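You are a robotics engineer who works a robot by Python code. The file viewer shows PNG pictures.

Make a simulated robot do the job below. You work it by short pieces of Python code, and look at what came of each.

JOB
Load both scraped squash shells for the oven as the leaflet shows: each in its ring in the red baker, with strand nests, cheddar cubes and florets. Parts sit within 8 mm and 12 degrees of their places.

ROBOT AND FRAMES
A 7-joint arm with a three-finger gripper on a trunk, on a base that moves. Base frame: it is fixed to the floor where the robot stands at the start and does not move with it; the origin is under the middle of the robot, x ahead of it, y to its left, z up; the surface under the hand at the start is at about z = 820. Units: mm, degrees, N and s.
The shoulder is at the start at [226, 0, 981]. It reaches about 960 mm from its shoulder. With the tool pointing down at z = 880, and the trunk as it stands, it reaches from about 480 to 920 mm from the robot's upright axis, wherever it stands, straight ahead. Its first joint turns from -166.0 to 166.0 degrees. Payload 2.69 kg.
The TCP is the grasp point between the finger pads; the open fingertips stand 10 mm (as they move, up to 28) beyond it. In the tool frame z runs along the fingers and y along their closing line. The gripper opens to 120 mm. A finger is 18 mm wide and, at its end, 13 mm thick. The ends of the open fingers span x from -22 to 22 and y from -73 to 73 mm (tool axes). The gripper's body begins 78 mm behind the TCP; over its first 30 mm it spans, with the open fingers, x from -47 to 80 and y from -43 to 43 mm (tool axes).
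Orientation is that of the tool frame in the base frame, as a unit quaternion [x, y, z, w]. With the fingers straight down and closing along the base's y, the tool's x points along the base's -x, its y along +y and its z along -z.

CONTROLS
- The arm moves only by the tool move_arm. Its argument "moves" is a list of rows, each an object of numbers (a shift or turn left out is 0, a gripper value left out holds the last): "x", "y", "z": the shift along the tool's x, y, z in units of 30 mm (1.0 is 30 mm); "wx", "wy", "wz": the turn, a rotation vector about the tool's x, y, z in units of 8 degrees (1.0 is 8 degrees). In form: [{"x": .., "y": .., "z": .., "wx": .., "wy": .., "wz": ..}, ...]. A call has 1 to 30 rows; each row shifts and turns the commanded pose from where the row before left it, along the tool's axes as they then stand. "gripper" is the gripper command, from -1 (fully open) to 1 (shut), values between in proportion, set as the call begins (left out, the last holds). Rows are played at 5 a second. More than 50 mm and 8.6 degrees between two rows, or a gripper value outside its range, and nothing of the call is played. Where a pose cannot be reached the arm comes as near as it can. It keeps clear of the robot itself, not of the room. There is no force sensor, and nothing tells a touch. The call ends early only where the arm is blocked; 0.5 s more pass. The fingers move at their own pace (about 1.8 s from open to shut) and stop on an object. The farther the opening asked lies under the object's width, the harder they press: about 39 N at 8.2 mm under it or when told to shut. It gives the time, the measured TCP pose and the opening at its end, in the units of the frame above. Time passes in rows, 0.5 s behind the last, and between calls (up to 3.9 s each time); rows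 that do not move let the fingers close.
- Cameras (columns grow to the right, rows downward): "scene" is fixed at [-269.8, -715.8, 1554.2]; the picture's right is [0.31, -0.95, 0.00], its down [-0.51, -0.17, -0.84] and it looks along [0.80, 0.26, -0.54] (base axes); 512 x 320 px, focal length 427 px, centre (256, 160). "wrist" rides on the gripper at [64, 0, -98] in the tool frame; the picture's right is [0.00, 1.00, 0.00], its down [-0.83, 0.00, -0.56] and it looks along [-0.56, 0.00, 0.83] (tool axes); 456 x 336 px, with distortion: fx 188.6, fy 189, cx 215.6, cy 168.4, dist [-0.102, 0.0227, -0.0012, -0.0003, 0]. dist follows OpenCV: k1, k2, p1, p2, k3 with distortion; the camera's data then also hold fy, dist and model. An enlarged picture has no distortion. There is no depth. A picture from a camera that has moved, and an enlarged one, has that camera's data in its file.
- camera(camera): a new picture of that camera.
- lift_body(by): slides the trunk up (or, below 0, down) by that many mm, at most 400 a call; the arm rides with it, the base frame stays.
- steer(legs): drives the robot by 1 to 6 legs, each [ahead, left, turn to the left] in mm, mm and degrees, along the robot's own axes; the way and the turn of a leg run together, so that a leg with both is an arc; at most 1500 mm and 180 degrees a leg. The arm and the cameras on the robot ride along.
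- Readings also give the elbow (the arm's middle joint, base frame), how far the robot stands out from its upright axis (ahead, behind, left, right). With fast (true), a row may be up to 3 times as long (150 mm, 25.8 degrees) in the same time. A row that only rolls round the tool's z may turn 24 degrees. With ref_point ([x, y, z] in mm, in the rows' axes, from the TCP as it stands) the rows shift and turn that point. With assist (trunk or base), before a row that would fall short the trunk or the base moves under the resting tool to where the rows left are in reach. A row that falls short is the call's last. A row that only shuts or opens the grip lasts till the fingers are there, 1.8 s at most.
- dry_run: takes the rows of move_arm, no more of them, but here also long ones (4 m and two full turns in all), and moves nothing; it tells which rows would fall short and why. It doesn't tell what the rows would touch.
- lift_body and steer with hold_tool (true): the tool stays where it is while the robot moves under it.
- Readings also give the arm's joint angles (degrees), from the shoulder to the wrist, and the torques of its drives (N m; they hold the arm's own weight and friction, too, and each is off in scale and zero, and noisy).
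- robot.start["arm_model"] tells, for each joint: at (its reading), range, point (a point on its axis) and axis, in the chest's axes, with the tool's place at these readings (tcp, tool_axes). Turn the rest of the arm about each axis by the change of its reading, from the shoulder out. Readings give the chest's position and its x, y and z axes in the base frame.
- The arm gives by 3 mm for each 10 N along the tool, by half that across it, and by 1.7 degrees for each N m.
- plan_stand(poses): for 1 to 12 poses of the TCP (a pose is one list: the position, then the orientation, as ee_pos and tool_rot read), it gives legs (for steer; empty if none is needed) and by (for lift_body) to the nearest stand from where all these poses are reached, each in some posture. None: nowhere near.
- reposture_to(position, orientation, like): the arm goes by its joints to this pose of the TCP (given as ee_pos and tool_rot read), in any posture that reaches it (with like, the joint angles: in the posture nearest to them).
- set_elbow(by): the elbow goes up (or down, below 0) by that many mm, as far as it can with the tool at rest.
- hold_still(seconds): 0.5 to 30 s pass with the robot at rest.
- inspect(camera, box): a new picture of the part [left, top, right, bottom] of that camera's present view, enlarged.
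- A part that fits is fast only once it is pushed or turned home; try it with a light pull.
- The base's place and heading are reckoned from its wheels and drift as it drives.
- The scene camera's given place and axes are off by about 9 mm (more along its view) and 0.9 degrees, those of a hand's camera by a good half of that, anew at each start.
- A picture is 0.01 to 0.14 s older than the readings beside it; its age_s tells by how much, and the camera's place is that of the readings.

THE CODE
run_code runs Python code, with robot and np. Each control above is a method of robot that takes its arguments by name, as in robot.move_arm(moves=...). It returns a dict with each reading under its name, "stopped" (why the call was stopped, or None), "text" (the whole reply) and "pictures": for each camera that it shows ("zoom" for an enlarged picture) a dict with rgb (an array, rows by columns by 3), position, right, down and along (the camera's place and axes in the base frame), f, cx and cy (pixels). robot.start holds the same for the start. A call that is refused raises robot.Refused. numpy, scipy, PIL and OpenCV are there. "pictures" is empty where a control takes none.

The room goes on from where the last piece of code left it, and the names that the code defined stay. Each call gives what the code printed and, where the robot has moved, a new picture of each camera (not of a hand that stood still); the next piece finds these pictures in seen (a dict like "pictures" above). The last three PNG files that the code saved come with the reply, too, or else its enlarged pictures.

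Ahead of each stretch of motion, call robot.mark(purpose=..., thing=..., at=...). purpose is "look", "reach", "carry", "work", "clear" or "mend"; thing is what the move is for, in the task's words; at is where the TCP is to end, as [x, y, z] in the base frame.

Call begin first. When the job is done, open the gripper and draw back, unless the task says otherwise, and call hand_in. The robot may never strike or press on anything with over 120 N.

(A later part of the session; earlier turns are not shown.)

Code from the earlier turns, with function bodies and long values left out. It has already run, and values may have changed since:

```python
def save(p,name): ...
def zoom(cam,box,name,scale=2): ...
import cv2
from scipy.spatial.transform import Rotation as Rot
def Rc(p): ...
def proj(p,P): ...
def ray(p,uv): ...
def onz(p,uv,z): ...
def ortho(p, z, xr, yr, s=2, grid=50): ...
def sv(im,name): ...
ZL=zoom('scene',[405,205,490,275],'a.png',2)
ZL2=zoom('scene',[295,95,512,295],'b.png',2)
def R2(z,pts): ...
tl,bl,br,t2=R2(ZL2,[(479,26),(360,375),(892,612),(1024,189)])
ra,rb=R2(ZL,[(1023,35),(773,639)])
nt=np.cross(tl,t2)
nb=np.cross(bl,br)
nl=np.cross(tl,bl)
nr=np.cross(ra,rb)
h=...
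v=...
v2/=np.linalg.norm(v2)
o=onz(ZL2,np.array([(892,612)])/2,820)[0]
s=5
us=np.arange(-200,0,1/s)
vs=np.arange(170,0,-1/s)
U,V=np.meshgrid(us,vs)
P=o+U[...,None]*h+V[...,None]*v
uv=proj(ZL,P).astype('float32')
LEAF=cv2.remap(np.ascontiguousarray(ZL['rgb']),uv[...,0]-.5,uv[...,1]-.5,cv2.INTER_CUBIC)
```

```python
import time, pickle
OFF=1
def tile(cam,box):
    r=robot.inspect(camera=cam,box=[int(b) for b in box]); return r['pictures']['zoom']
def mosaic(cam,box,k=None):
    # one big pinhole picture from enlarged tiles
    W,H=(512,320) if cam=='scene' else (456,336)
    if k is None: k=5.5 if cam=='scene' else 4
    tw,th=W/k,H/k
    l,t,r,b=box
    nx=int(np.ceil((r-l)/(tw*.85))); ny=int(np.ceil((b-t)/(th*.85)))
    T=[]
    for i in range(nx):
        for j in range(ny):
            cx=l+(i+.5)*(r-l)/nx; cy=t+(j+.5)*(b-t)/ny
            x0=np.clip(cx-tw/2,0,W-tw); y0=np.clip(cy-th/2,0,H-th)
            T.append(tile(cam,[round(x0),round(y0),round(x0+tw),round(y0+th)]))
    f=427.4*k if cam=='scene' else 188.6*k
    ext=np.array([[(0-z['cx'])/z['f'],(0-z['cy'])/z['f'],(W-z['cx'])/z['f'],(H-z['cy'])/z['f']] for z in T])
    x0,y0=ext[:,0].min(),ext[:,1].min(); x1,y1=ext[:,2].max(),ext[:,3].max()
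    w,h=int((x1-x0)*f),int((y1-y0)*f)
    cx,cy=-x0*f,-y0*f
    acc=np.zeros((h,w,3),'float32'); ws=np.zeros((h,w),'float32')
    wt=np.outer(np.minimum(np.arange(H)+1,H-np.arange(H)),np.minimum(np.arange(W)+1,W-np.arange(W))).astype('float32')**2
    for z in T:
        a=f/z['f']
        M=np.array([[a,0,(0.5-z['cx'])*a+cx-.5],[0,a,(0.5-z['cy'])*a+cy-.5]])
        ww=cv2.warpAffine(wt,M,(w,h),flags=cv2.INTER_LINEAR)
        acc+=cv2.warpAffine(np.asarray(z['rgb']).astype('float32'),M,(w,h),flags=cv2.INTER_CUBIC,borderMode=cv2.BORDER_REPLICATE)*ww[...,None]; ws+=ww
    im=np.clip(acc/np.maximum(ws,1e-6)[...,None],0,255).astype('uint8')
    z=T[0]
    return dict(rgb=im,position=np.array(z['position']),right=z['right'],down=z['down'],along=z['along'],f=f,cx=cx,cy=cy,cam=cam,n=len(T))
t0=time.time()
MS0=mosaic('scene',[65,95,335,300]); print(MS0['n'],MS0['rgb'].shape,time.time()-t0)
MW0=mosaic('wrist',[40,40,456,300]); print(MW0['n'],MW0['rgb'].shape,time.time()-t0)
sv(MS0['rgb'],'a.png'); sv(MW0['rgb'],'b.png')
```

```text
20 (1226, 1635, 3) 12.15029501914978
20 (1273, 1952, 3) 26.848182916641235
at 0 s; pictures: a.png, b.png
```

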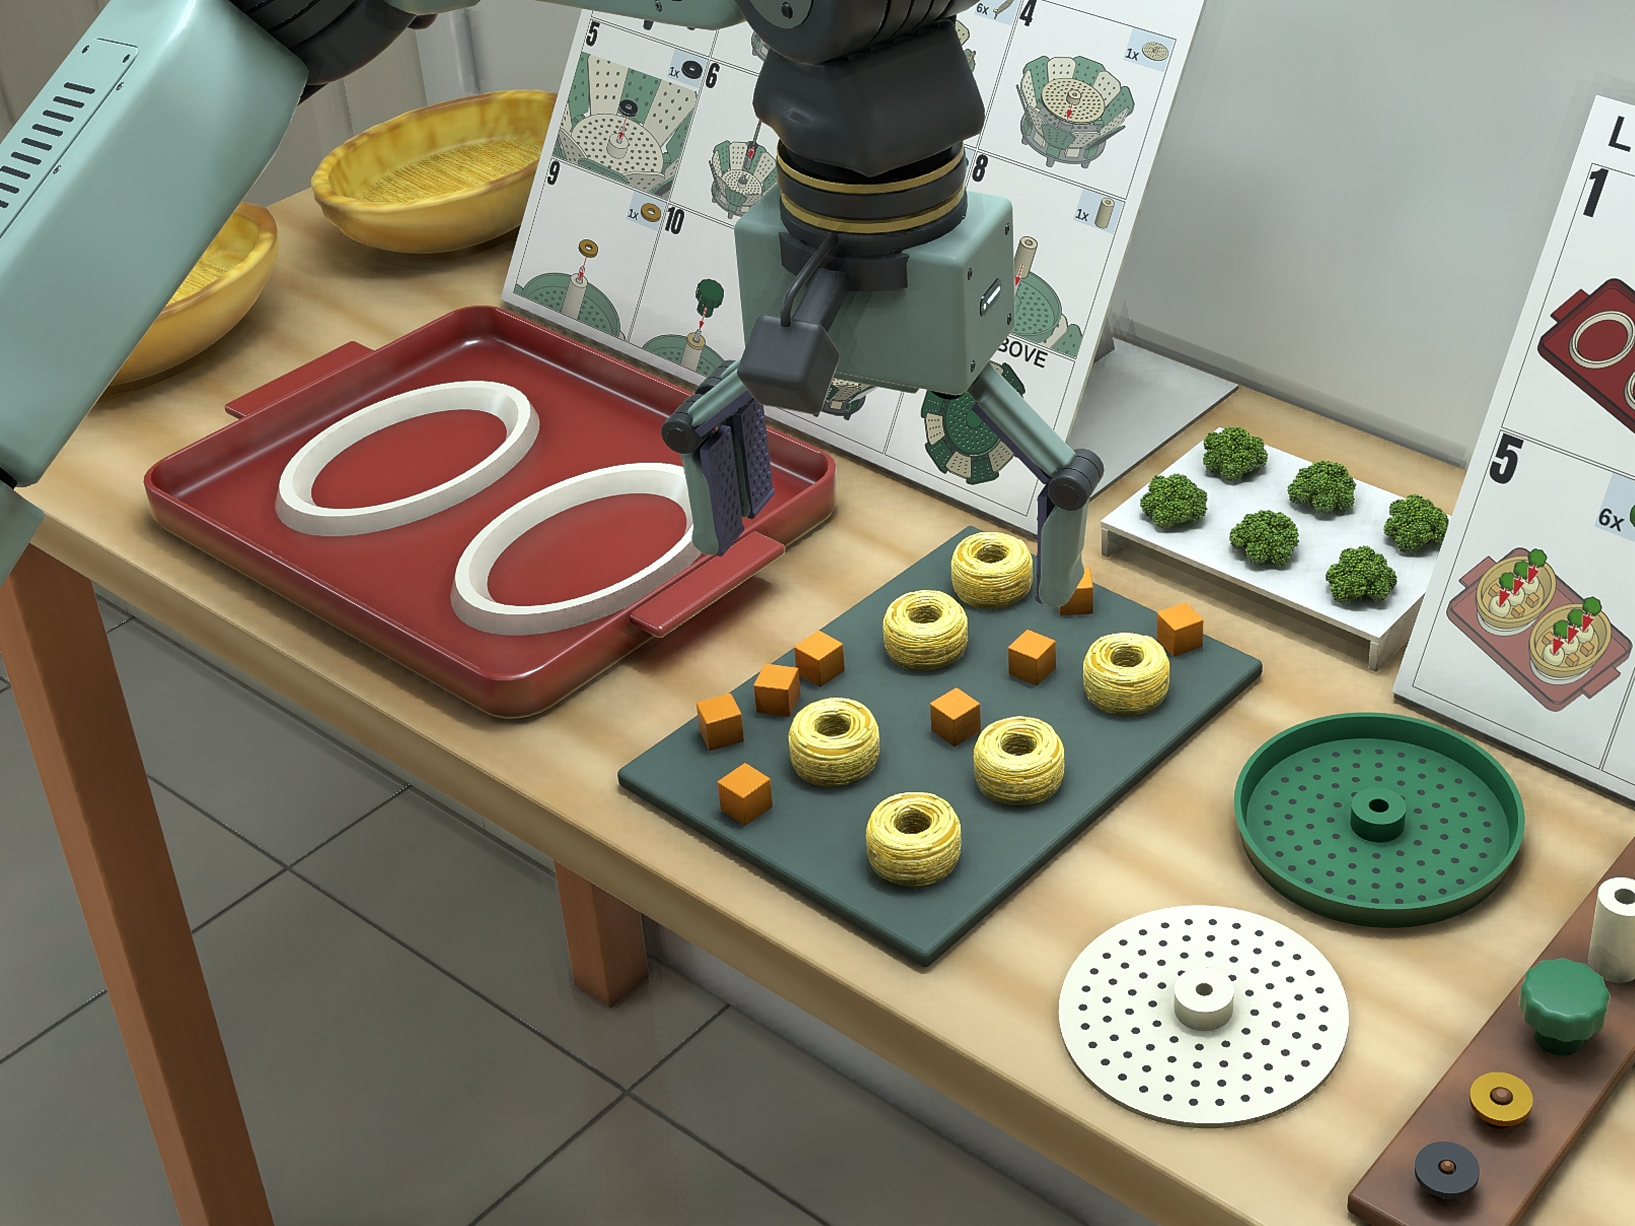

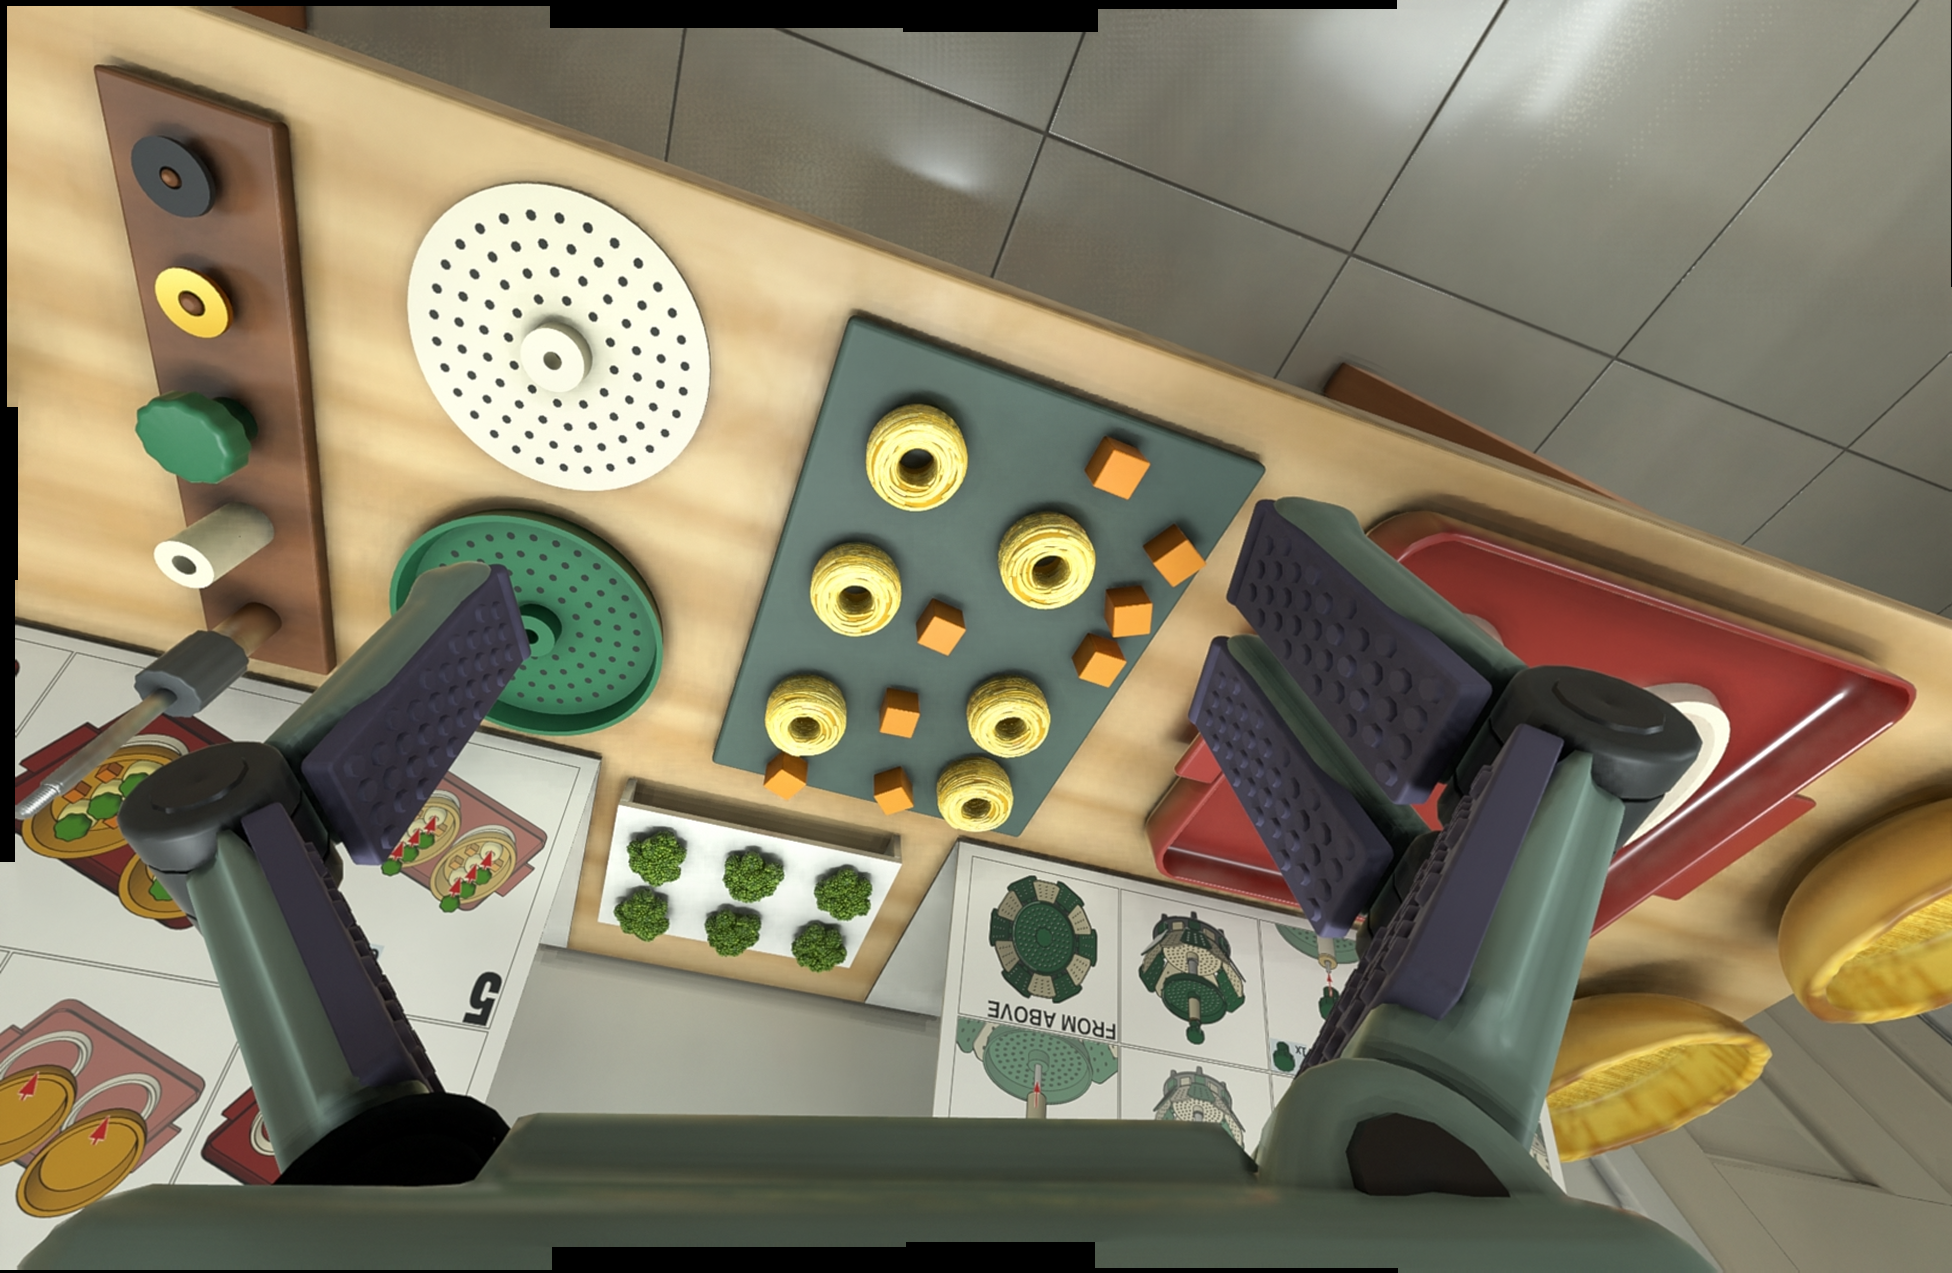

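```python
def tri(obs):
    A=np.zeros((3,3)); b=np.zeros(3)
    for p,uv in obs:
        d=ray(p,uv)[0]; M=np.eye(3)-np.outer(d,d); A+=M; b+=M@np.asarray(p['position'],float)
    X=np.linalg.solve(A,b)
    e=[np.linalg.norm(np.cross(X-p['position'],ray(p,uv)[0])) for p,uv in obs]
    return X,e
C0={'whub':((1204,989),(552,360)),'gpin':((1447,1166),(170,177)),'ypin':((1501,1095),(190,303)),'tube':((1624,896),(184,565)),
'n1':((912,819),(916,468)),'n2':((1019,742),(855,600)),'n3':((833,723),(1049,572)),'n4':((1126,657),(804,729)),'n5':((925,614),(1010,730)),'n6':((992,556),(975,808)),
'trayL':((1102,524),(900,859)),'trayR':((1378,640),(618,805)),'leaf1':((1394,693),(601,757)),'bd1':((926,957),(852,318)),'bd2':((619,773),(1264,468)),'bd3':((1262,662),(714,761)),
'stand':((1238,387),(866,1001)),'hand2':((225,406),(1815,802))}
for k,(a,b) in C0.items():
    X,e=tri([(MS0,a),(MW0,b)]); print(k,X.round(1),np.round(e,1))
print(onz(MS0,[(626,1092),(287,868)],0)); print(onz(MW0,[(1046,133),(1352,254),(1616,357),(1845,448)],0))
def T_of(r): 
    T=np.eye(4); T[:3,:3]=Rot.from_quat(r['tool_rot']).as_matrix(); T[:3,3]=r['ee_pos']; return T
T0=T_of(robot.start); print(robot.start['ee_pos'],robot.start['tool_rot'])
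print((Rc(MW0)@T0[:3,:3]).round(4), (MW0['position']-T0[:3,3])@T0[:3,:3])
def tool2w(T,P): return np.asarray(P,float)@T[:3,:3].T+T[:3,3]
F=np.array([(9,-60,10),(-9,-60,10),(22,60,10),(4,60,10),(-4,60,10),(-22,60,10)])
print(proj(MW0,tool2w(T0,F)).round(0)); print(proj(MS0,tool2w(T0,F)).round(0))
```

```text
whub [ 406.  -528.3  815.2] [0.5 0.5]
gpin [ 340.7 -645.2  824. ] [0.2 0.2]
ypin [ 382.2 -658.6  823.6] [0.5 0.5]
tube [ 481.9 -690.3  849.7] [1.4 1.4]
n1 [ 446.  -378.7  832.7] [1.8 1.8]
n2 [ 515.2 -404.2  827.5] [1.6 1.6]
n3 [ 497.7 -315.7  830.4] [2.8 2.8]
n4 [ 599.5 -431.1  822.4] [0.5 0.5]
n5 [ 612.1 -316.2  810.9] [1.5 1.5]
n6 [ 681.6 -328.   803.6] [0.4 0.4]
trayL [ 732.5 -373.6  801.1] [1. 1.]
trayR [ 662.8 -545.1  816.3] [2.6 2.6]
leaf1 [ 644.8 -558.   796.8] [0.6 0.6]
bd1 [ 391.3 -406.1  808.8] [2.2 2.2]
bd2 [ 450.8 -225.4  816.5] [3.9 3.9]
bd3 [ 645.8 -489.   798.8] [0.8 0.8]
stand [ 925.8 -396.4  784.1] [4.7 4.7]
hand2 [616.   98.5 856.6] [2.1 2.1]
[[ 889.23735214  107.79592691    0.        ]
 [1029.86237991  539.520669      0.        ]]
[[ 333.92481799 -168.88237599    0.        ]
 [ 470.01052243  267.01845026    0.        ]
 [ 604.51925453  703.08802322    0.        ]
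 [ 741.15081125 1139.3069009     0.        ]]
[387.6, -398.7, 1038.4] [0.0, 1.0, 0.0, 0.001]
[[ 0.0042  1.     -0.0013]
 [-0.8326  0.0028 -0.5537]
 [-0.5537  0.0035  0.8326]] [ 63.80727219  -1.6        -96.42780727]
[[ 490.  541.]
 [ 519.  635.]
 [1276.  465.]
 [1242.  571.]
 [1229.  612.]
 [1202.  696.]]
[[1012.  590.]
 [1029.  562.]
 [ 703.  550.]
 [ 724.  524.]
 [ 734.  512.]
 [ 754.  487.]]
at 0 s; pictures: none, as the robot has not moved
```

```python
FLW=[(657,857),(753,875),(843,892),(642,913),(733,930),(820,947)]
FLS=[(1361,574),(1265,537),(1174,500),(1416,523),(1322,486),(1235,454)]
print(onz(MW0,FLW,855).round(0)); print(onz(MS0,FLS,855).round(0))
sv(ortho(MS0,868,(500,1050),(-250,400),s=2,grid=50),'a.png')
def Rdown(yaw,tx=0,ty=0):
    # yaw 0: tool x along -x, y along +y ; then tilts about tool axes
    return (Rot.from_euler('z',yaw,degrees=True)*Rot.from_quat([0,1,0,0])*Rot.from_rotvec(np.radians([tx,ty,0]))).as_matrix()
def pose(p,R): return [float(x) for x in p]+[float(x) for x in Rot.from_matrix(R).as_quat()]
ps=[pose((720,-540,860),Rdown(-17)),pose((720,-540,930),Rdown(-17)),pose((770,-430,860),Rdown(-17)),pose((445,-378,850),Rdown(-17)),pose((555,-105,860),Rdown(-17)),pose((830,170,870),Rdown(-17)),pose((680,200,870),Rdown(-17))]
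r=robot.plan_stand(poses=ps); print(r['text'])
```

```text
[[ 666. -514.  855.]
 [ 682. -462.  855.]
 [ 697. -410.  855.]
 [ 717. -531.  855.]
 [ 734. -478.  855.]
 [ 751. -425.  855.]]
[[ 659. -534.  855.]
 [ 674. -481.  855.]
 [ 691. -427.  855.]
 [ 710. -551.  855.]
 [ 728. -497.  855.]
 [ 743. -445.  855.]]
legs: [[150.0, -150.0, 0.0]]
by: -100.0
at 0 s; pictures: scene, wrist, a.png
```

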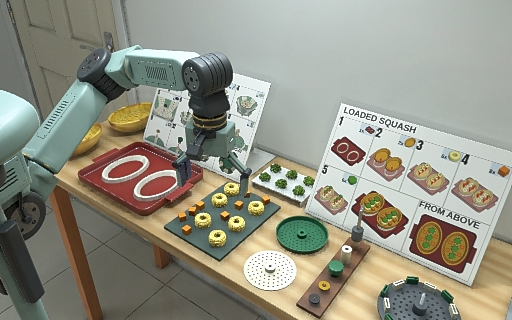

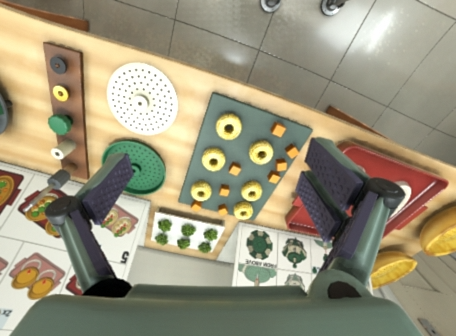

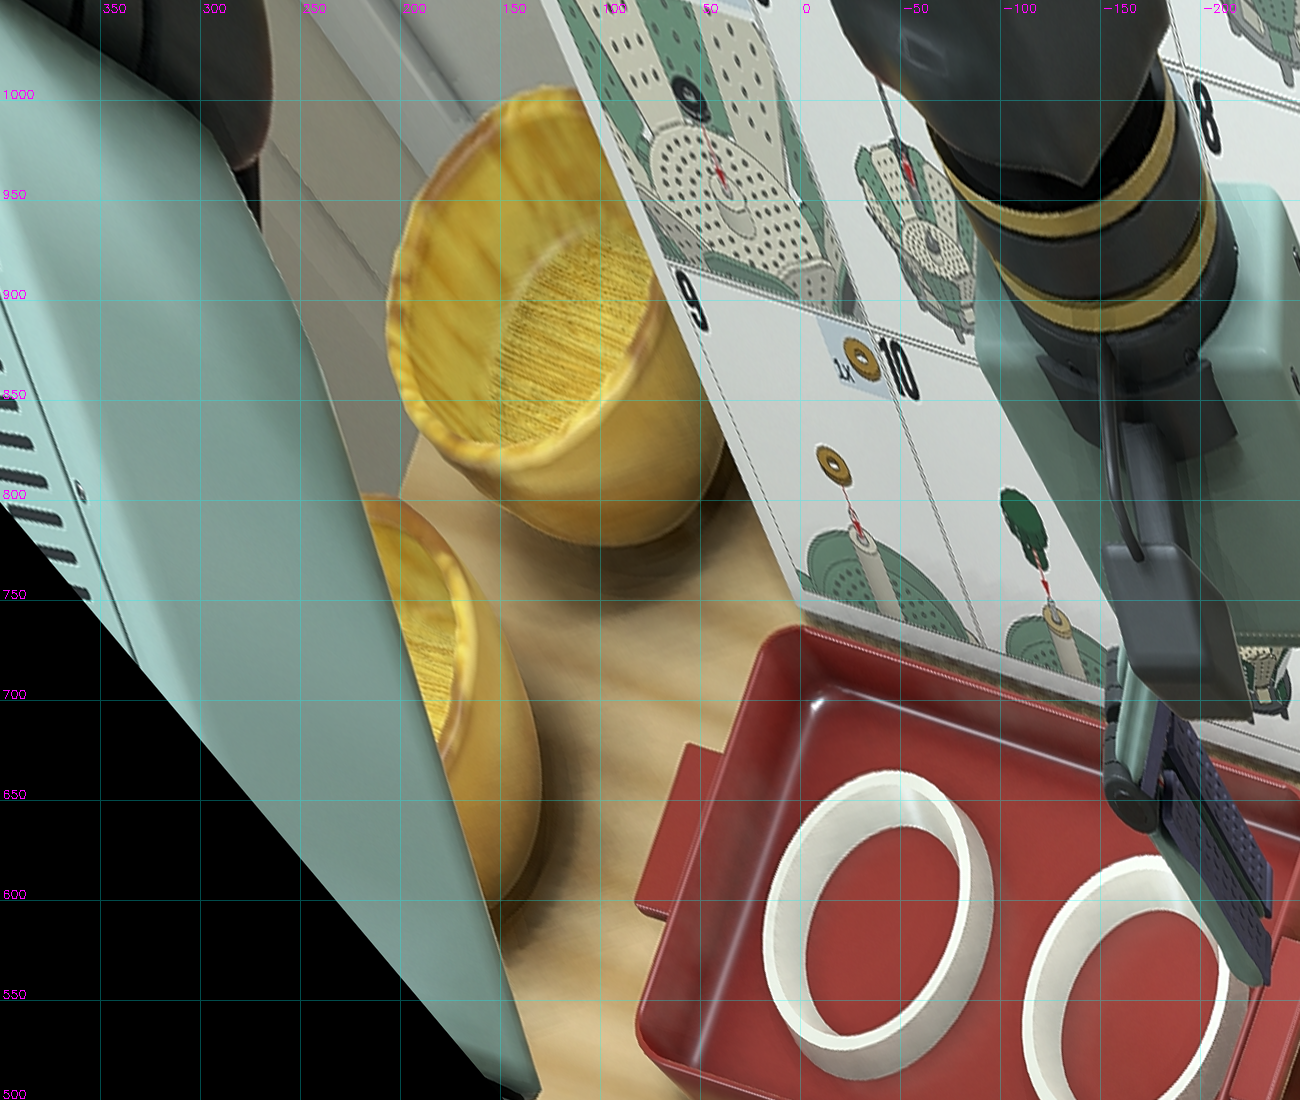

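```python
from scipy.optimize import least_squares
AM=robot.start['arm_model']
QA=np.array(AM['at']); QR=np.array(AM['range']); AP=np.array(AM['point']); AX=np.array(AM['axis']); AX=AX/np.linalg.norm(AX,axis=1,keepdims=True)
TA=np.array(AM['tool_axes']).T; TP=np.array(AM['tcp'])
def fk(q,chest):
    R=np.eye(3); t=np.array(chest,float); pts=[]
    Rs=Rot.from_rotvec(AX*np.radians(np.array(q)-QA)[:,None]).as_matrix()
    for i in range(7):
        pts.append(R@AP[i]+t)
        t=t+R@(AP[i]-Rs[i]@AP[i]); R=R@Rs[i]
    return R@TP+t,R@TA,np.array(pts)
def ik(p,R,chest,q0,w=0.02):
    def res(q):
        a,b,_=fk(q,chest)
        return np.r_[a-p,300*Rot.from_matrix(b.T@R).as_rotvec(),w*(q-q0)]
    s=least_squares(res,np.clip(q0,QR[:,0]+.01,QR[:,1]-.01),bounds=(QR[:,0],QR[:,1]))
    return s.x,np.linalg.norm(s.fun[:6])
ch0=np.array(robot.start['chest position'])
print(fk(QA,ch0))
tg={'florFar':((715,-540,860),-17),'florFarUp':((715,-540,930),-17),'flor2':((750,-430,860),-17),'nestNear':((445,-378,850),-17),'cubeNear':((445,-285,850),-17),'ringRnear':((555,-115,860),-17),'ringLnear':((595,25,860),-17),'shB':((830,160,870),-17),'shB2':((920,200,870),-17),'shA':((690,170,870),-17),'shA2':((690,300,870),-17)}
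for sh in [(0,0,0),(40,-80,0),(40,-80,-50),(60,-100,0),(60,-100,-60)]:
    print(sh)
    for k,(p,y) in tg.items():
        q,e=ik(np.array(p,float),Rdown(y),ch0+sh,QA); print('  ',k,q.round(0),round(e,1),fk(q,ch0+sh)[2][3].round(0))
```

```text
(array([ 387.1, -398.9, 1037. ]), array([[-1.e+00,  5.e-04, -5.e-04],
       [ 5.e-04,  1.e+00,  0.e+00],
       [ 5.e-04,  0.e+00, -1.e+00]]), array([[ 2.2580e+02,  1.0000e-01,  1.0804e+03],
       [ 2.2580e+02,  1.0000e-01,  9.8040e+02],
       [ 3.1650e+02, -1.2500e+01,  1.0377e+03],
       [ 5.1720e+02, -7.3800e+01,  1.1815e+03],
       [ 4.9430e+02, -1.8410e+02,  1.2243e+03],
       [ 3.8720e+02, -3.9890e+02,  1.2724e+03],
       [ 3.8720e+02, -3.9890e+02,  1.2024e+03]]))
(0, 0, 0)
   florFar [ 42. 100.  96.  11.  82.  97. 144.] 11.3 [ 466. -264. 1037.]
   florFarUp [ 42. 105.  95.  11.  83. 101. 143.] 22.6 [ 461. -259. 1071.]
   flor2 [ 15. 102.  94.  47.  79.  95. 134.] 0.0 [ 556. -127. 1054.]
   nestNear [  1. 107.  84. 114.  73.  88.  82.] 0.0 [ 569.  -38. 1086.]
   cubeNear [-15. 105.  79. 129.  72.  89.  82.] 0.0 [ 570.   54. 1079.]
   ringRnear [-47.  96.  73. 130.  74.  99. 111.] 0.0 [ 496.  236. 1030.]
   ringLnear [-66.  92.  72. 126.  77. 103. 135.] 0.0 [ 400.  316. 1005.]
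   shB [-50.  95.  77.  72.  90. 103. 172.] 18.0 [ 481.  253. 1020.]
   shB2 [-44.  99.  85.  60.  90.  94. 172.] 78.2 [ 505.  222. 1039.]
   shA [-72.  98.  78. 102.  80. 100. 165.] 0.0 [ 371.  326. 1039.]
   shA2 [-77.  91.  73.  96.  90. 107. 172.] 46.8 [341. 343. 996.]
(40, -80, 0)
   florFar [ 14. 103.  92.  62.  77.  94. 121.] 0.0 [ 597. -200. 1061.]
   florFarUp [ 16. 108.  89.  56.  75. 100. 123.] 0.0 [ 584. -211. 1092.]
   flor2 [ -3. 104.  90.  77.  77.  93. 123.] 0.0 [ 617.  -95. 1066.]
   nestNear [-10. 106.  79. 131.  70.  88.  74.] 0.0 [ 611.  -56. 1087.]
   cubeNear [-26. 101.  71. 144.  69.  92.  77.] 0.0 [ 597.   42. 1059.]
   ringRnear [-60.  87.  66. 140.  73. 107. 115.] 0.0 [472. 217. 979.]
   ringLnear [-80.  86.  68. 131.  78. 109. 145.] 0.0 [360. 269. 969.]
   shB [-61.  95.  77.  81.  90. 102. 172.] 40.8 [ 468.  218. 1017.]
   shB2 [-54.  99.  85.  68.  90.  93. 172.] 94.6 [ 502.  188. 1041.]
   shA [-78.  85.  67. 103.  90. 113. 172.] 8.3 [371. 266. 964.]
   shA2 [-85.  93.  75.  98.  90. 104. 172.] 89.2 [ 329.  275. 1009.]
(40, -80, -50)
   florFar [ 16. 107.  90.  58.  76.  99. 122.] 0.0 [ 589. -207. 1033.]
   florFarUp [ 20. 111.  88.  49.  74. 105. 126.] 0.0 [ 569. -225. 1063.]
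   flor2 [ -2. 107.  87.  73.  75.  98. 124.] 0.0 [ 611. -101. 1037.]
   nestNear [-10. 108.  71. 128.  65.  93.  75.] 0.0 [ 606.  -56. 1050.]
   cubeNear [-24. 101.  62. 140.  62.  99.  76.] 0.0 [ 599.   34. 1013.]
   ringRnear [-56.  87.  56. 136.  67. 115. 112.] 0.0 [494. 201. 930.]
   ringLnear [-77.  88.  60. 127.  73. 115. 143.] 0.0 [377. 264. 934.]
   shB [-60.  96.  71.  78.  90. 108. 172.] 44.6 [474. 212. 980.]
   shB2 [-54. 101.  81.  66.  90.  98. 172.] 100.5 [ 502.  183. 1005.]
   shA [-77.  91.  64. 100.  85. 115. 172.] 8.1 [377. 264. 950.]
   shA2 [-82.  91.  66.  95.  90. 113. 172.] 91.4 [345. 272. 953.]
(60, -100, 0)
   florFar [  9. 104.  91.  72.  77.  93. 116.] 0.0 [ 625. -191. 1066.]
   florFarUp [ 11. 108.  87.  66.  74. 100. 118.] 0.0 [ 614. -200. 1096.]
   flor2 [ -8. 104.  88.  84.  76.  93. 120.] 0.0 [ 636.  -88. 1068.]
   nestNear [-11. 106.  76. 136.  69.  88.  71.] 0.0 [ 630.  -67. 1087.]
   cubeNear [-27. 100.  69. 147.  66.  93.  75.] 5.2 [ 614.   31. 1057.]
   ringRnear [-64.  83.  63. 143.  72. 111. 115.] 0.0 [474. 208. 955.]
   ringLnear [-84.  83.  66. 133.  78. 112. 147.] 0.0 [354. 254. 952.]
   shB [-65.  94.  76.  84.  90. 103. 172.] 44.7 [ 468.  211. 1015.]
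   shB2 [-58.  99.  85.  71.  90.  93. 172.] 96.2 [ 505.  181. 1041.]
   shA [-82.  84.  67. 105.  90. 114. 172.] 17.6 [371. 251. 959.]
   shA2 [-88.  93.  76. 100.  90. 104. 172.] 99.5 [ 330.  258. 1011.]
(60, -100, -60)
   florFar [ 11. 108.  88.  67.  74.  99. 118.] 0.0 [ 616. -198. 1031.]
   florFarUp [ 14. 113.  85.  59.  73. 105. 121.] 0.0 [ 599. -214. 1061.]
   flor2 [ -7. 107.  84.  80.  74.  99. 121.] 0.0 [ 630.  -95. 1032.]
   nestNear [-11. 107.  67. 131.  62.  94.  72.] 0.0 [ 625.  -67. 1041.]
   cubeNear [-25.  99.  57. 143.  58. 101.  73.] 0.0 [618.  20. 997.]
   ringRnear [-60.  88.  53. 138.  62. 115. 113.] 0.0 [489. 199. 928.]
   ringLnear [-82.  89.  58. 128.  70. 115. 146.] 0.0 [366. 253. 932.]
   shB [-63.  96.  69.  81.  90. 110. 172.] 49.1 [478. 203. 968.]
   shB2 [-57. 101.  79.  69.  90.  99. 172.] 103.3 [507. 176. 996.]
   shA [-81.  92.  64. 102.  83. 115. 172.] 17.7 [374. 250. 948.]
   shA2 [-85.  91.  64.  96.  90. 115. 172.] 102.1 [350. 255. 944.]
at 0 s; pictures: none, as the robot has not moved
```

```python
from scipy.spatial.transform import Slerp
CMD={'p':np.array([387.4,-399.1,1037.4]),'R':Rdown(0)}
LOG=[]
def blend_path(wps,rad):
    # polyline with rounded corners; wps: list of (p,R)
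    P=[np.array(w[0],float) for w in wps]; Rs=Rot.from_matrix([w[1] for w in wps])
    n=len(P); L=[max(np.linalg.norm(P[i+1]-P[i]),1e-6) for i in range(n-1)]
    sl=Slerp(np.arange(n),Rs)
    def lin(s):
        i=min(int(s),n-2); return P[i]+(P[i+1]-P[i])*(s-i)
    out=[];s0=0
    for i in range(1,n):
        if i<n-1:
            r=rad[i-1] if np.ndim(rad) else rad
            a=min(r/L[i-1],.5 if i>1 else .95); b=min(r/L[i],.5 if i<n-2 else .95)
            for s in np.linspace(s0,i-a,40): out.append((lin(s),sl(s)))
            A,B,C=lin(i-a),P[i],lin(i+b); RA,RB,RC=sl(i-a),sl(i),sl(i+b)
            va=(RB.inv()*RA).as_rotvec(); vc=(RB.inv()*RC).as_rotvec()
            for t in np.linspace(0,1,30): out.append(((1-t)**2*A+2*t*(1-t)*B+t*t*C, RB*Rot.from_rotvec((1-t)**2*va+t*t*vc)))
            s0=i+b
        else:
            for s in np.linspace(s0,i,40): out.append((lin(s),sl(min(s,n-1))))
    return np.array([o[0] for o in out]),Rot.concatenate([o[1] for o in out])
def plan(wps,v=42,w=8.2,rad=30,v0=.3,v1=.2,acc=.3,start=None):
    st=start or (CMD['p'],CMD['R'])
    P,Rs=blend_path([st]+list(wps),rad)
    dp=np.linalg.norm(np.diff(P,axis=0),axis=1); da=np.degrees((Rs[:-1].inv()*Rs[1:]).magnitude())
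    ds=np.maximum(dp/v,da/w)+1e-9; S=np.r_[0,np.cumsum(ds)]; tot=S[-1]
    N=1
    while True:
        k=np.arange(N); sp=np.minimum(1,np.minimum(v0+acc*k,v1+acc*(N-1-k)))
        if sp.sum()>=tot: break
        N+=1
    ss=np.cumsum(sp)*tot/sp.sum(); ss[-1]=tot
    Pk=np.stack([np.interp(ss,S,P[:,j]) for j in range(3)],1); Rk=Slerp(S,Rs)(np.clip(ss,0,tot)).as_matrix()
    rows=[];p,R=st
    for a,b in zip(Pk,Rk):
        d=R.T@(a-p)/30; o=np.degrees(Rot.from_matrix(R.T@b).as_rotvec())/8
        rows.append(dict(x=float(d[0]),y=float(d[1]),z=float(d[2]),wx=float(o[0]),wy=float(o[1]),wz=float(o[2]))); p,R=a,b
    return rows,Pk,Rk
def g_of(wd): return float(np.clip(1-wd/60,-1,1))
def report(r):
    T=T_of(r); e=T[:3,3]-CMD['p']; a=np.degrees(Rot.from_matrix(T[:3,:3]@CMD['R'].T).as_rotvec())
    print('t',r['t'],'pos',r['ee_pos'],'err',e.round(1),a.round(2),'grip',r['grip_width'],'stopped',r['stopped'],'\n  q',r['joint angles'],'tau',r['joint torques'],'elbow',r['elbow'],'chest',r['chest position'])
def go(wps,grip=None,pre=0,post=0,**kw):
    global LAST
    rows,Pk,Rk=plan(wps,**kw) if wps else ([],np.zeros((0,3)),np.zeros((0,3,3)))
    rows=[{}]*pre+rows+[{}]*post
    rows=[r if r else dict(x=0.) for r in rows]
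    if len(rows)>30: raise Exception('too many rows %d'%len(rows))
    args=dict(moves=rows)
    if grip is not None: args['gripper']=g_of(grip)
    r=robot.move_arm(**args)
    if len(Pk): CMD['p'],CMD['R']=Pk[-1].copy(),Rk[-1].copy()
    LAST=r; LOG.append((CMD['p'].copy(),CMD['R'].copy(),{k:v for k,v in r.items() if k!='pictures'}))
    print(len(rows),'rows',end=' '); report(r)
    if r['stopped']: print(r['text']); raise Exception('stopped')
    return r
def dry(wps,**kw):
    rows,Pk,Rk=plan(wps,**kw); r=robot.dry_run(moves=rows[:30]); print(len(rows),'rows:',r['text']); return r
r=dry([((560,-130,1020),Rdown(70))]); print(r.keys())
r=dry([((560,-130,1020),Rdown(70)),((705,290,990),Rdown(182))],w=8.5,v0=.6,v1=.6)
```

```text
12 rows: every row is in reach
dict_keys(['stopped', 'text', 'every row is in reach', 'pictures'])
23 rows: every row is in reach
at 0 s; pictures: scene, wrist
```

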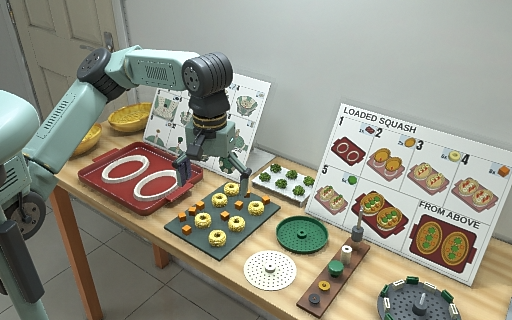

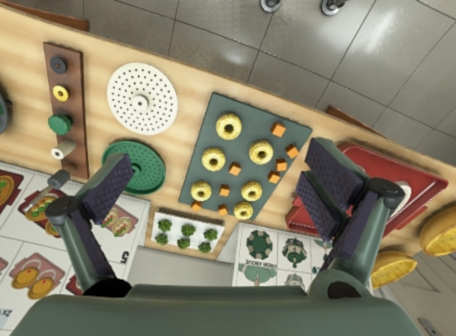

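```python
VIEWS={'w0':dict(pic=MW0,T=T0,cmd=(CMD['p'].copy(),CMD['R'].copy()),grip=119.9),'s0':dict(pic=MS0,T=T0,grip=119.9)}
def snap(name,cam,box,k=None):
    m=mosaic(cam,box,k); VIEWS[name]=dict(pic=m,T=T_of(LAST),cmd=(CMD['p'].copy(),CMD['R'].copy()),grip=LAST['grip_width']); return m
robot.mark(purpose='reach',thing='near squash shell',at=[700,290,870])
r=go([((575,-95,1020),Rdown(78))])
m=snap('w1','wrist',[0,0,456,290]); sv(m['rgb'],'b.png')
m=snap('s1','scene',[65,75,335,300]); sv(m['rgb'],'a.png')
```

```text
13 rows t 3.0 pos [574.7, -94.4, 1018.6] err [-0.3  0.6 -1.4] [-0.14  0.18 -0.25] grip 119.9 stopped None 
  q [-49.5, 112.7, 59.6, 113.4, 55.7, 105.9, 27.1] tau [1.47, 12.8, -8.22, -4.17, -0.08, 0.07, 0.1] elbow [460.8, 224.2, 1132.8] chest [126.6, -0.5, 981.3]
at 3 s; pictures: scene, wrist, a.png
```

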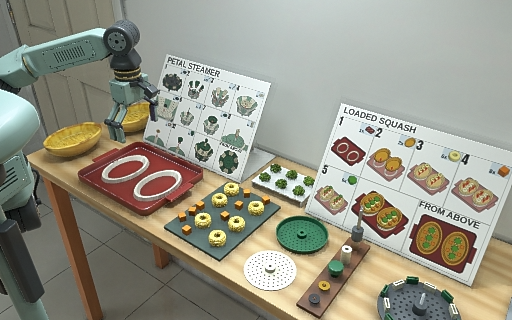

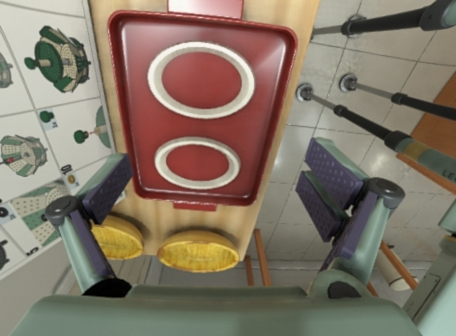

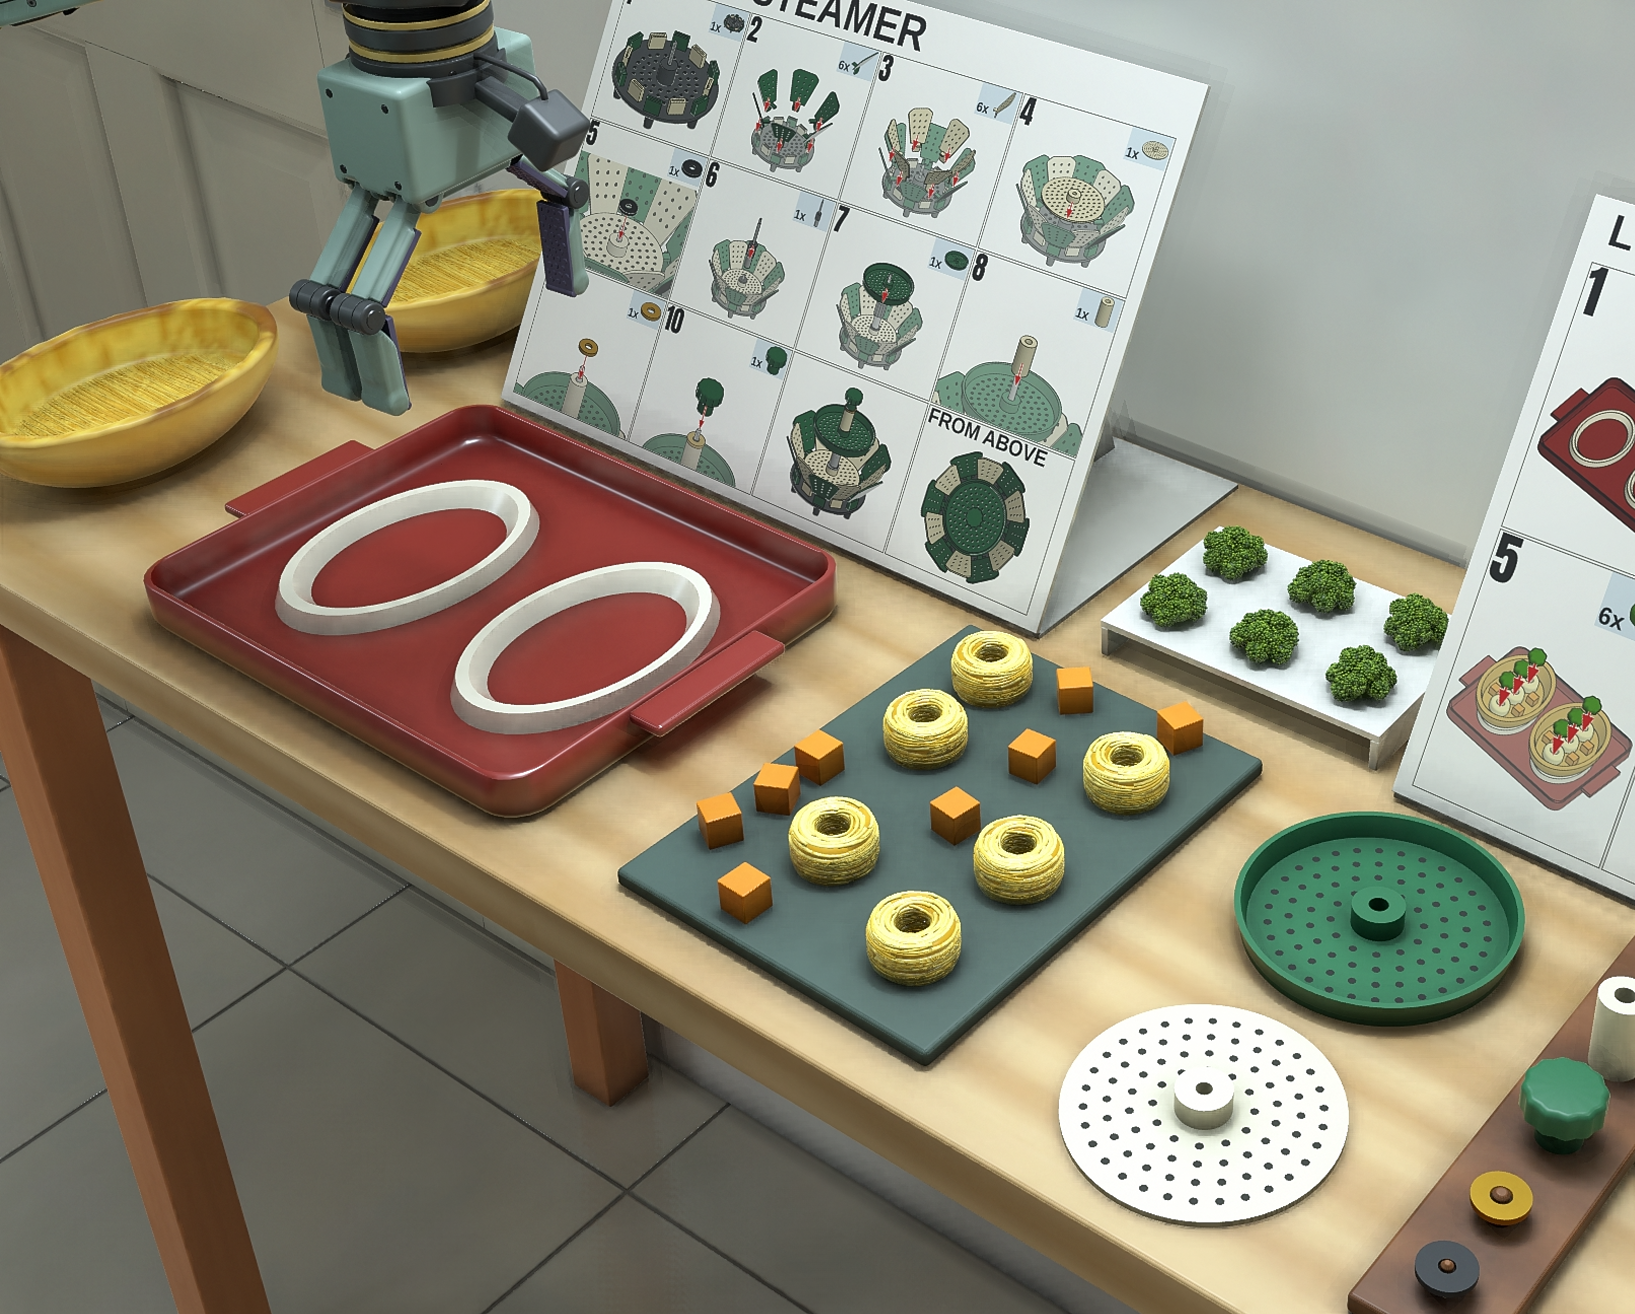

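View /workdir/runs/start0/b.png

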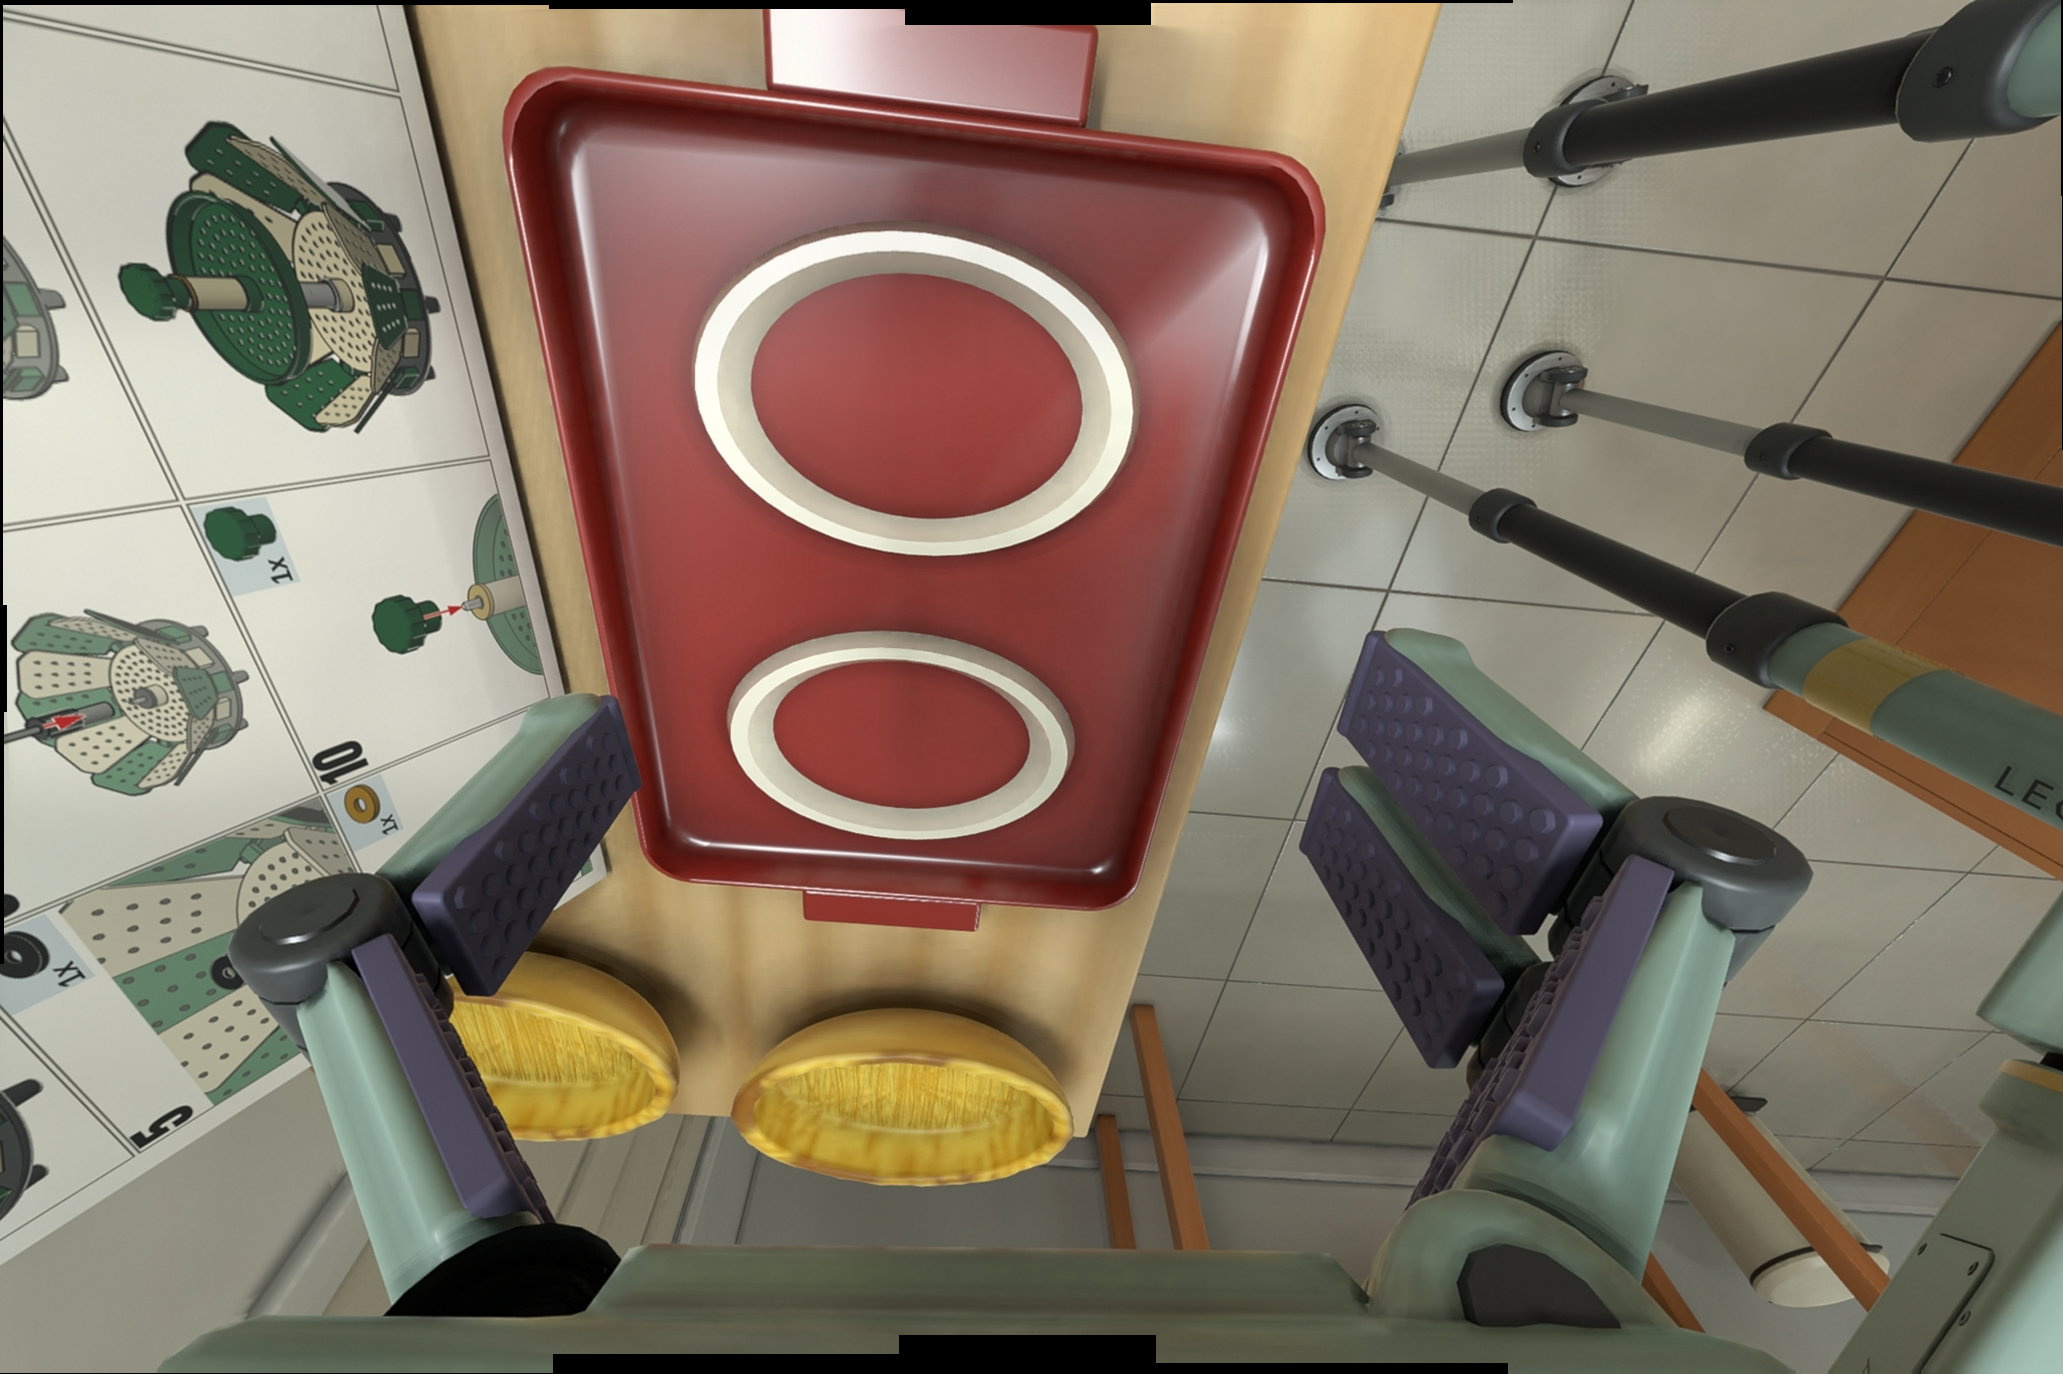

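```python
for k in ['w0','w1']:
    V=VIEWS[k]; p=V['pic']; T=V['T']
    print(k,(Rc(p)@T[:3,:3]).round(4).tolist(), ((p['position']-T[:3,3])@T[:3,:3]).round(2), ((p['position']-V['cmd'][0])@V['cmd'][1]).round(2),(Rc(p)@V['cmd'][1]).round(4).tolist())
print(fk(LAST['joint angles'],LAST['chest position'])[0], LAST['ee_pos'], LAST['chest axes'], LAST['robot x, y, heading'])
print({k:v for k,v in seen['wrist'].items() if k!='rgb'})
def planeimg(p,o,e1,e2,ur,vr,s):
    us=np.arange(ur[0],ur[1],1/s); vs=np.arange(vr[0],vr[1],1/s); U,V=np.meshgrid(us,vs)
    P=np.array(o)+U[...,None]*np.array(e1)+V[...,None]*np.array(e2)
    uv=proj(p,P).astype('float32'); q=(P-np.asarray(p['position']))@Rc(p).T; uv[q[...,2]<=0]=-100
    return cv2.remap(p['rgb'],uv[...,0]-.5,uv[...,1]-.5,cv2.INTER_CUBIC)
S1=VIEWS['s1']['pic']; W1=VIEWS['w1']['pic']
a=tri([(S1,(502,399)),(W1,(607,872))]); b=tri([(S1,(1038,631)),(MW0,(958,841))]); print(a,b)
o=onz(S1,[(502,399)],822)[0]; o2=onz(S1,[(1038,631)],822)[0]; print(o,o2)
e1=(o2-o)/np.linalg.norm(o2-o); nn=np.array([-e1[1],e1[0],0]); e2=-(nn*np.sin(np.radians(29))+np.array([0,0,1])*np.cos(np.radians(29)))
PL2=(o,e1,e2)
sv(np.vstack([planeimg(p,o,e1,e2,(-20,440),(-300,20),1.5) for p in (S1,W1,MW0)]),'a.png')
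```

```text
w0 [[0.0042, 1.0, -0.0013], [-0.8326, 0.0028, -0.5537], [-0.5537, 0.0035, 0.8326]] [ 63.81  -1.6  -96.43] [ 63.8  -1.2 -97.3] [[0.0042, 1.0, -0.0013], [-0.8315, 0.0028, -0.5554], [-0.5554, 0.0035, 0.8315]]
w1 [[0.0036, 0.9999, 0.0009], [-0.8312, 0.0035, -0.556], [-0.556, 0.0012, 0.8312]] [ 64.55  -1.73 -98.3 ] [ 63.73  -1.28 -97.1 ] [[-0.0008, 0.9999, -0.0016], [-0.8329, -0.0016, -0.5534], [-0.5534, 0.0009, 0.8329]]
[ 576.39055221  -95.08695405 1019.44586823] [574.7, -94.4, 1018.6] [[1.0, 0.0, 0.0], [0.0, 1.0, 0.0], [0.0, 0.0, 1.0]] [-1.5, 2.4, 0.2]
{'position': array([ 563. , -157.6, 1117.1]), 'right': array([-0.9779,  0.2087,  0.0016]), 'down': array([0.1747, 0.8144, 0.5534]), 'along': array([ 0.1142,  0.5415, -0.8329]), 'f': 188.6, 'cx': 215.6, 'cy': 168.4, 'fy': 189.0, 'dist': array([-0.102 ,  0.0227, -0.0012, -0.0003,  0.    ]), 'model': 'radial', 'age_s': 0.031}
(array([796.58633242,  45.51150413, 834.49668753]), [np.float64(8.471528792141493), np.float64(8.471528792141454)]) (array([ 741.7128313 , -331.84730395,  779.0658476 ]), [np.float64(0.11242148867981405), np.float64(0.1124214886798432)])
[814.14473181  48.30494042 822.        ] [ 685.5186249  -353.12228261  822.        ]
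at 3 s; pictures: a.png
```

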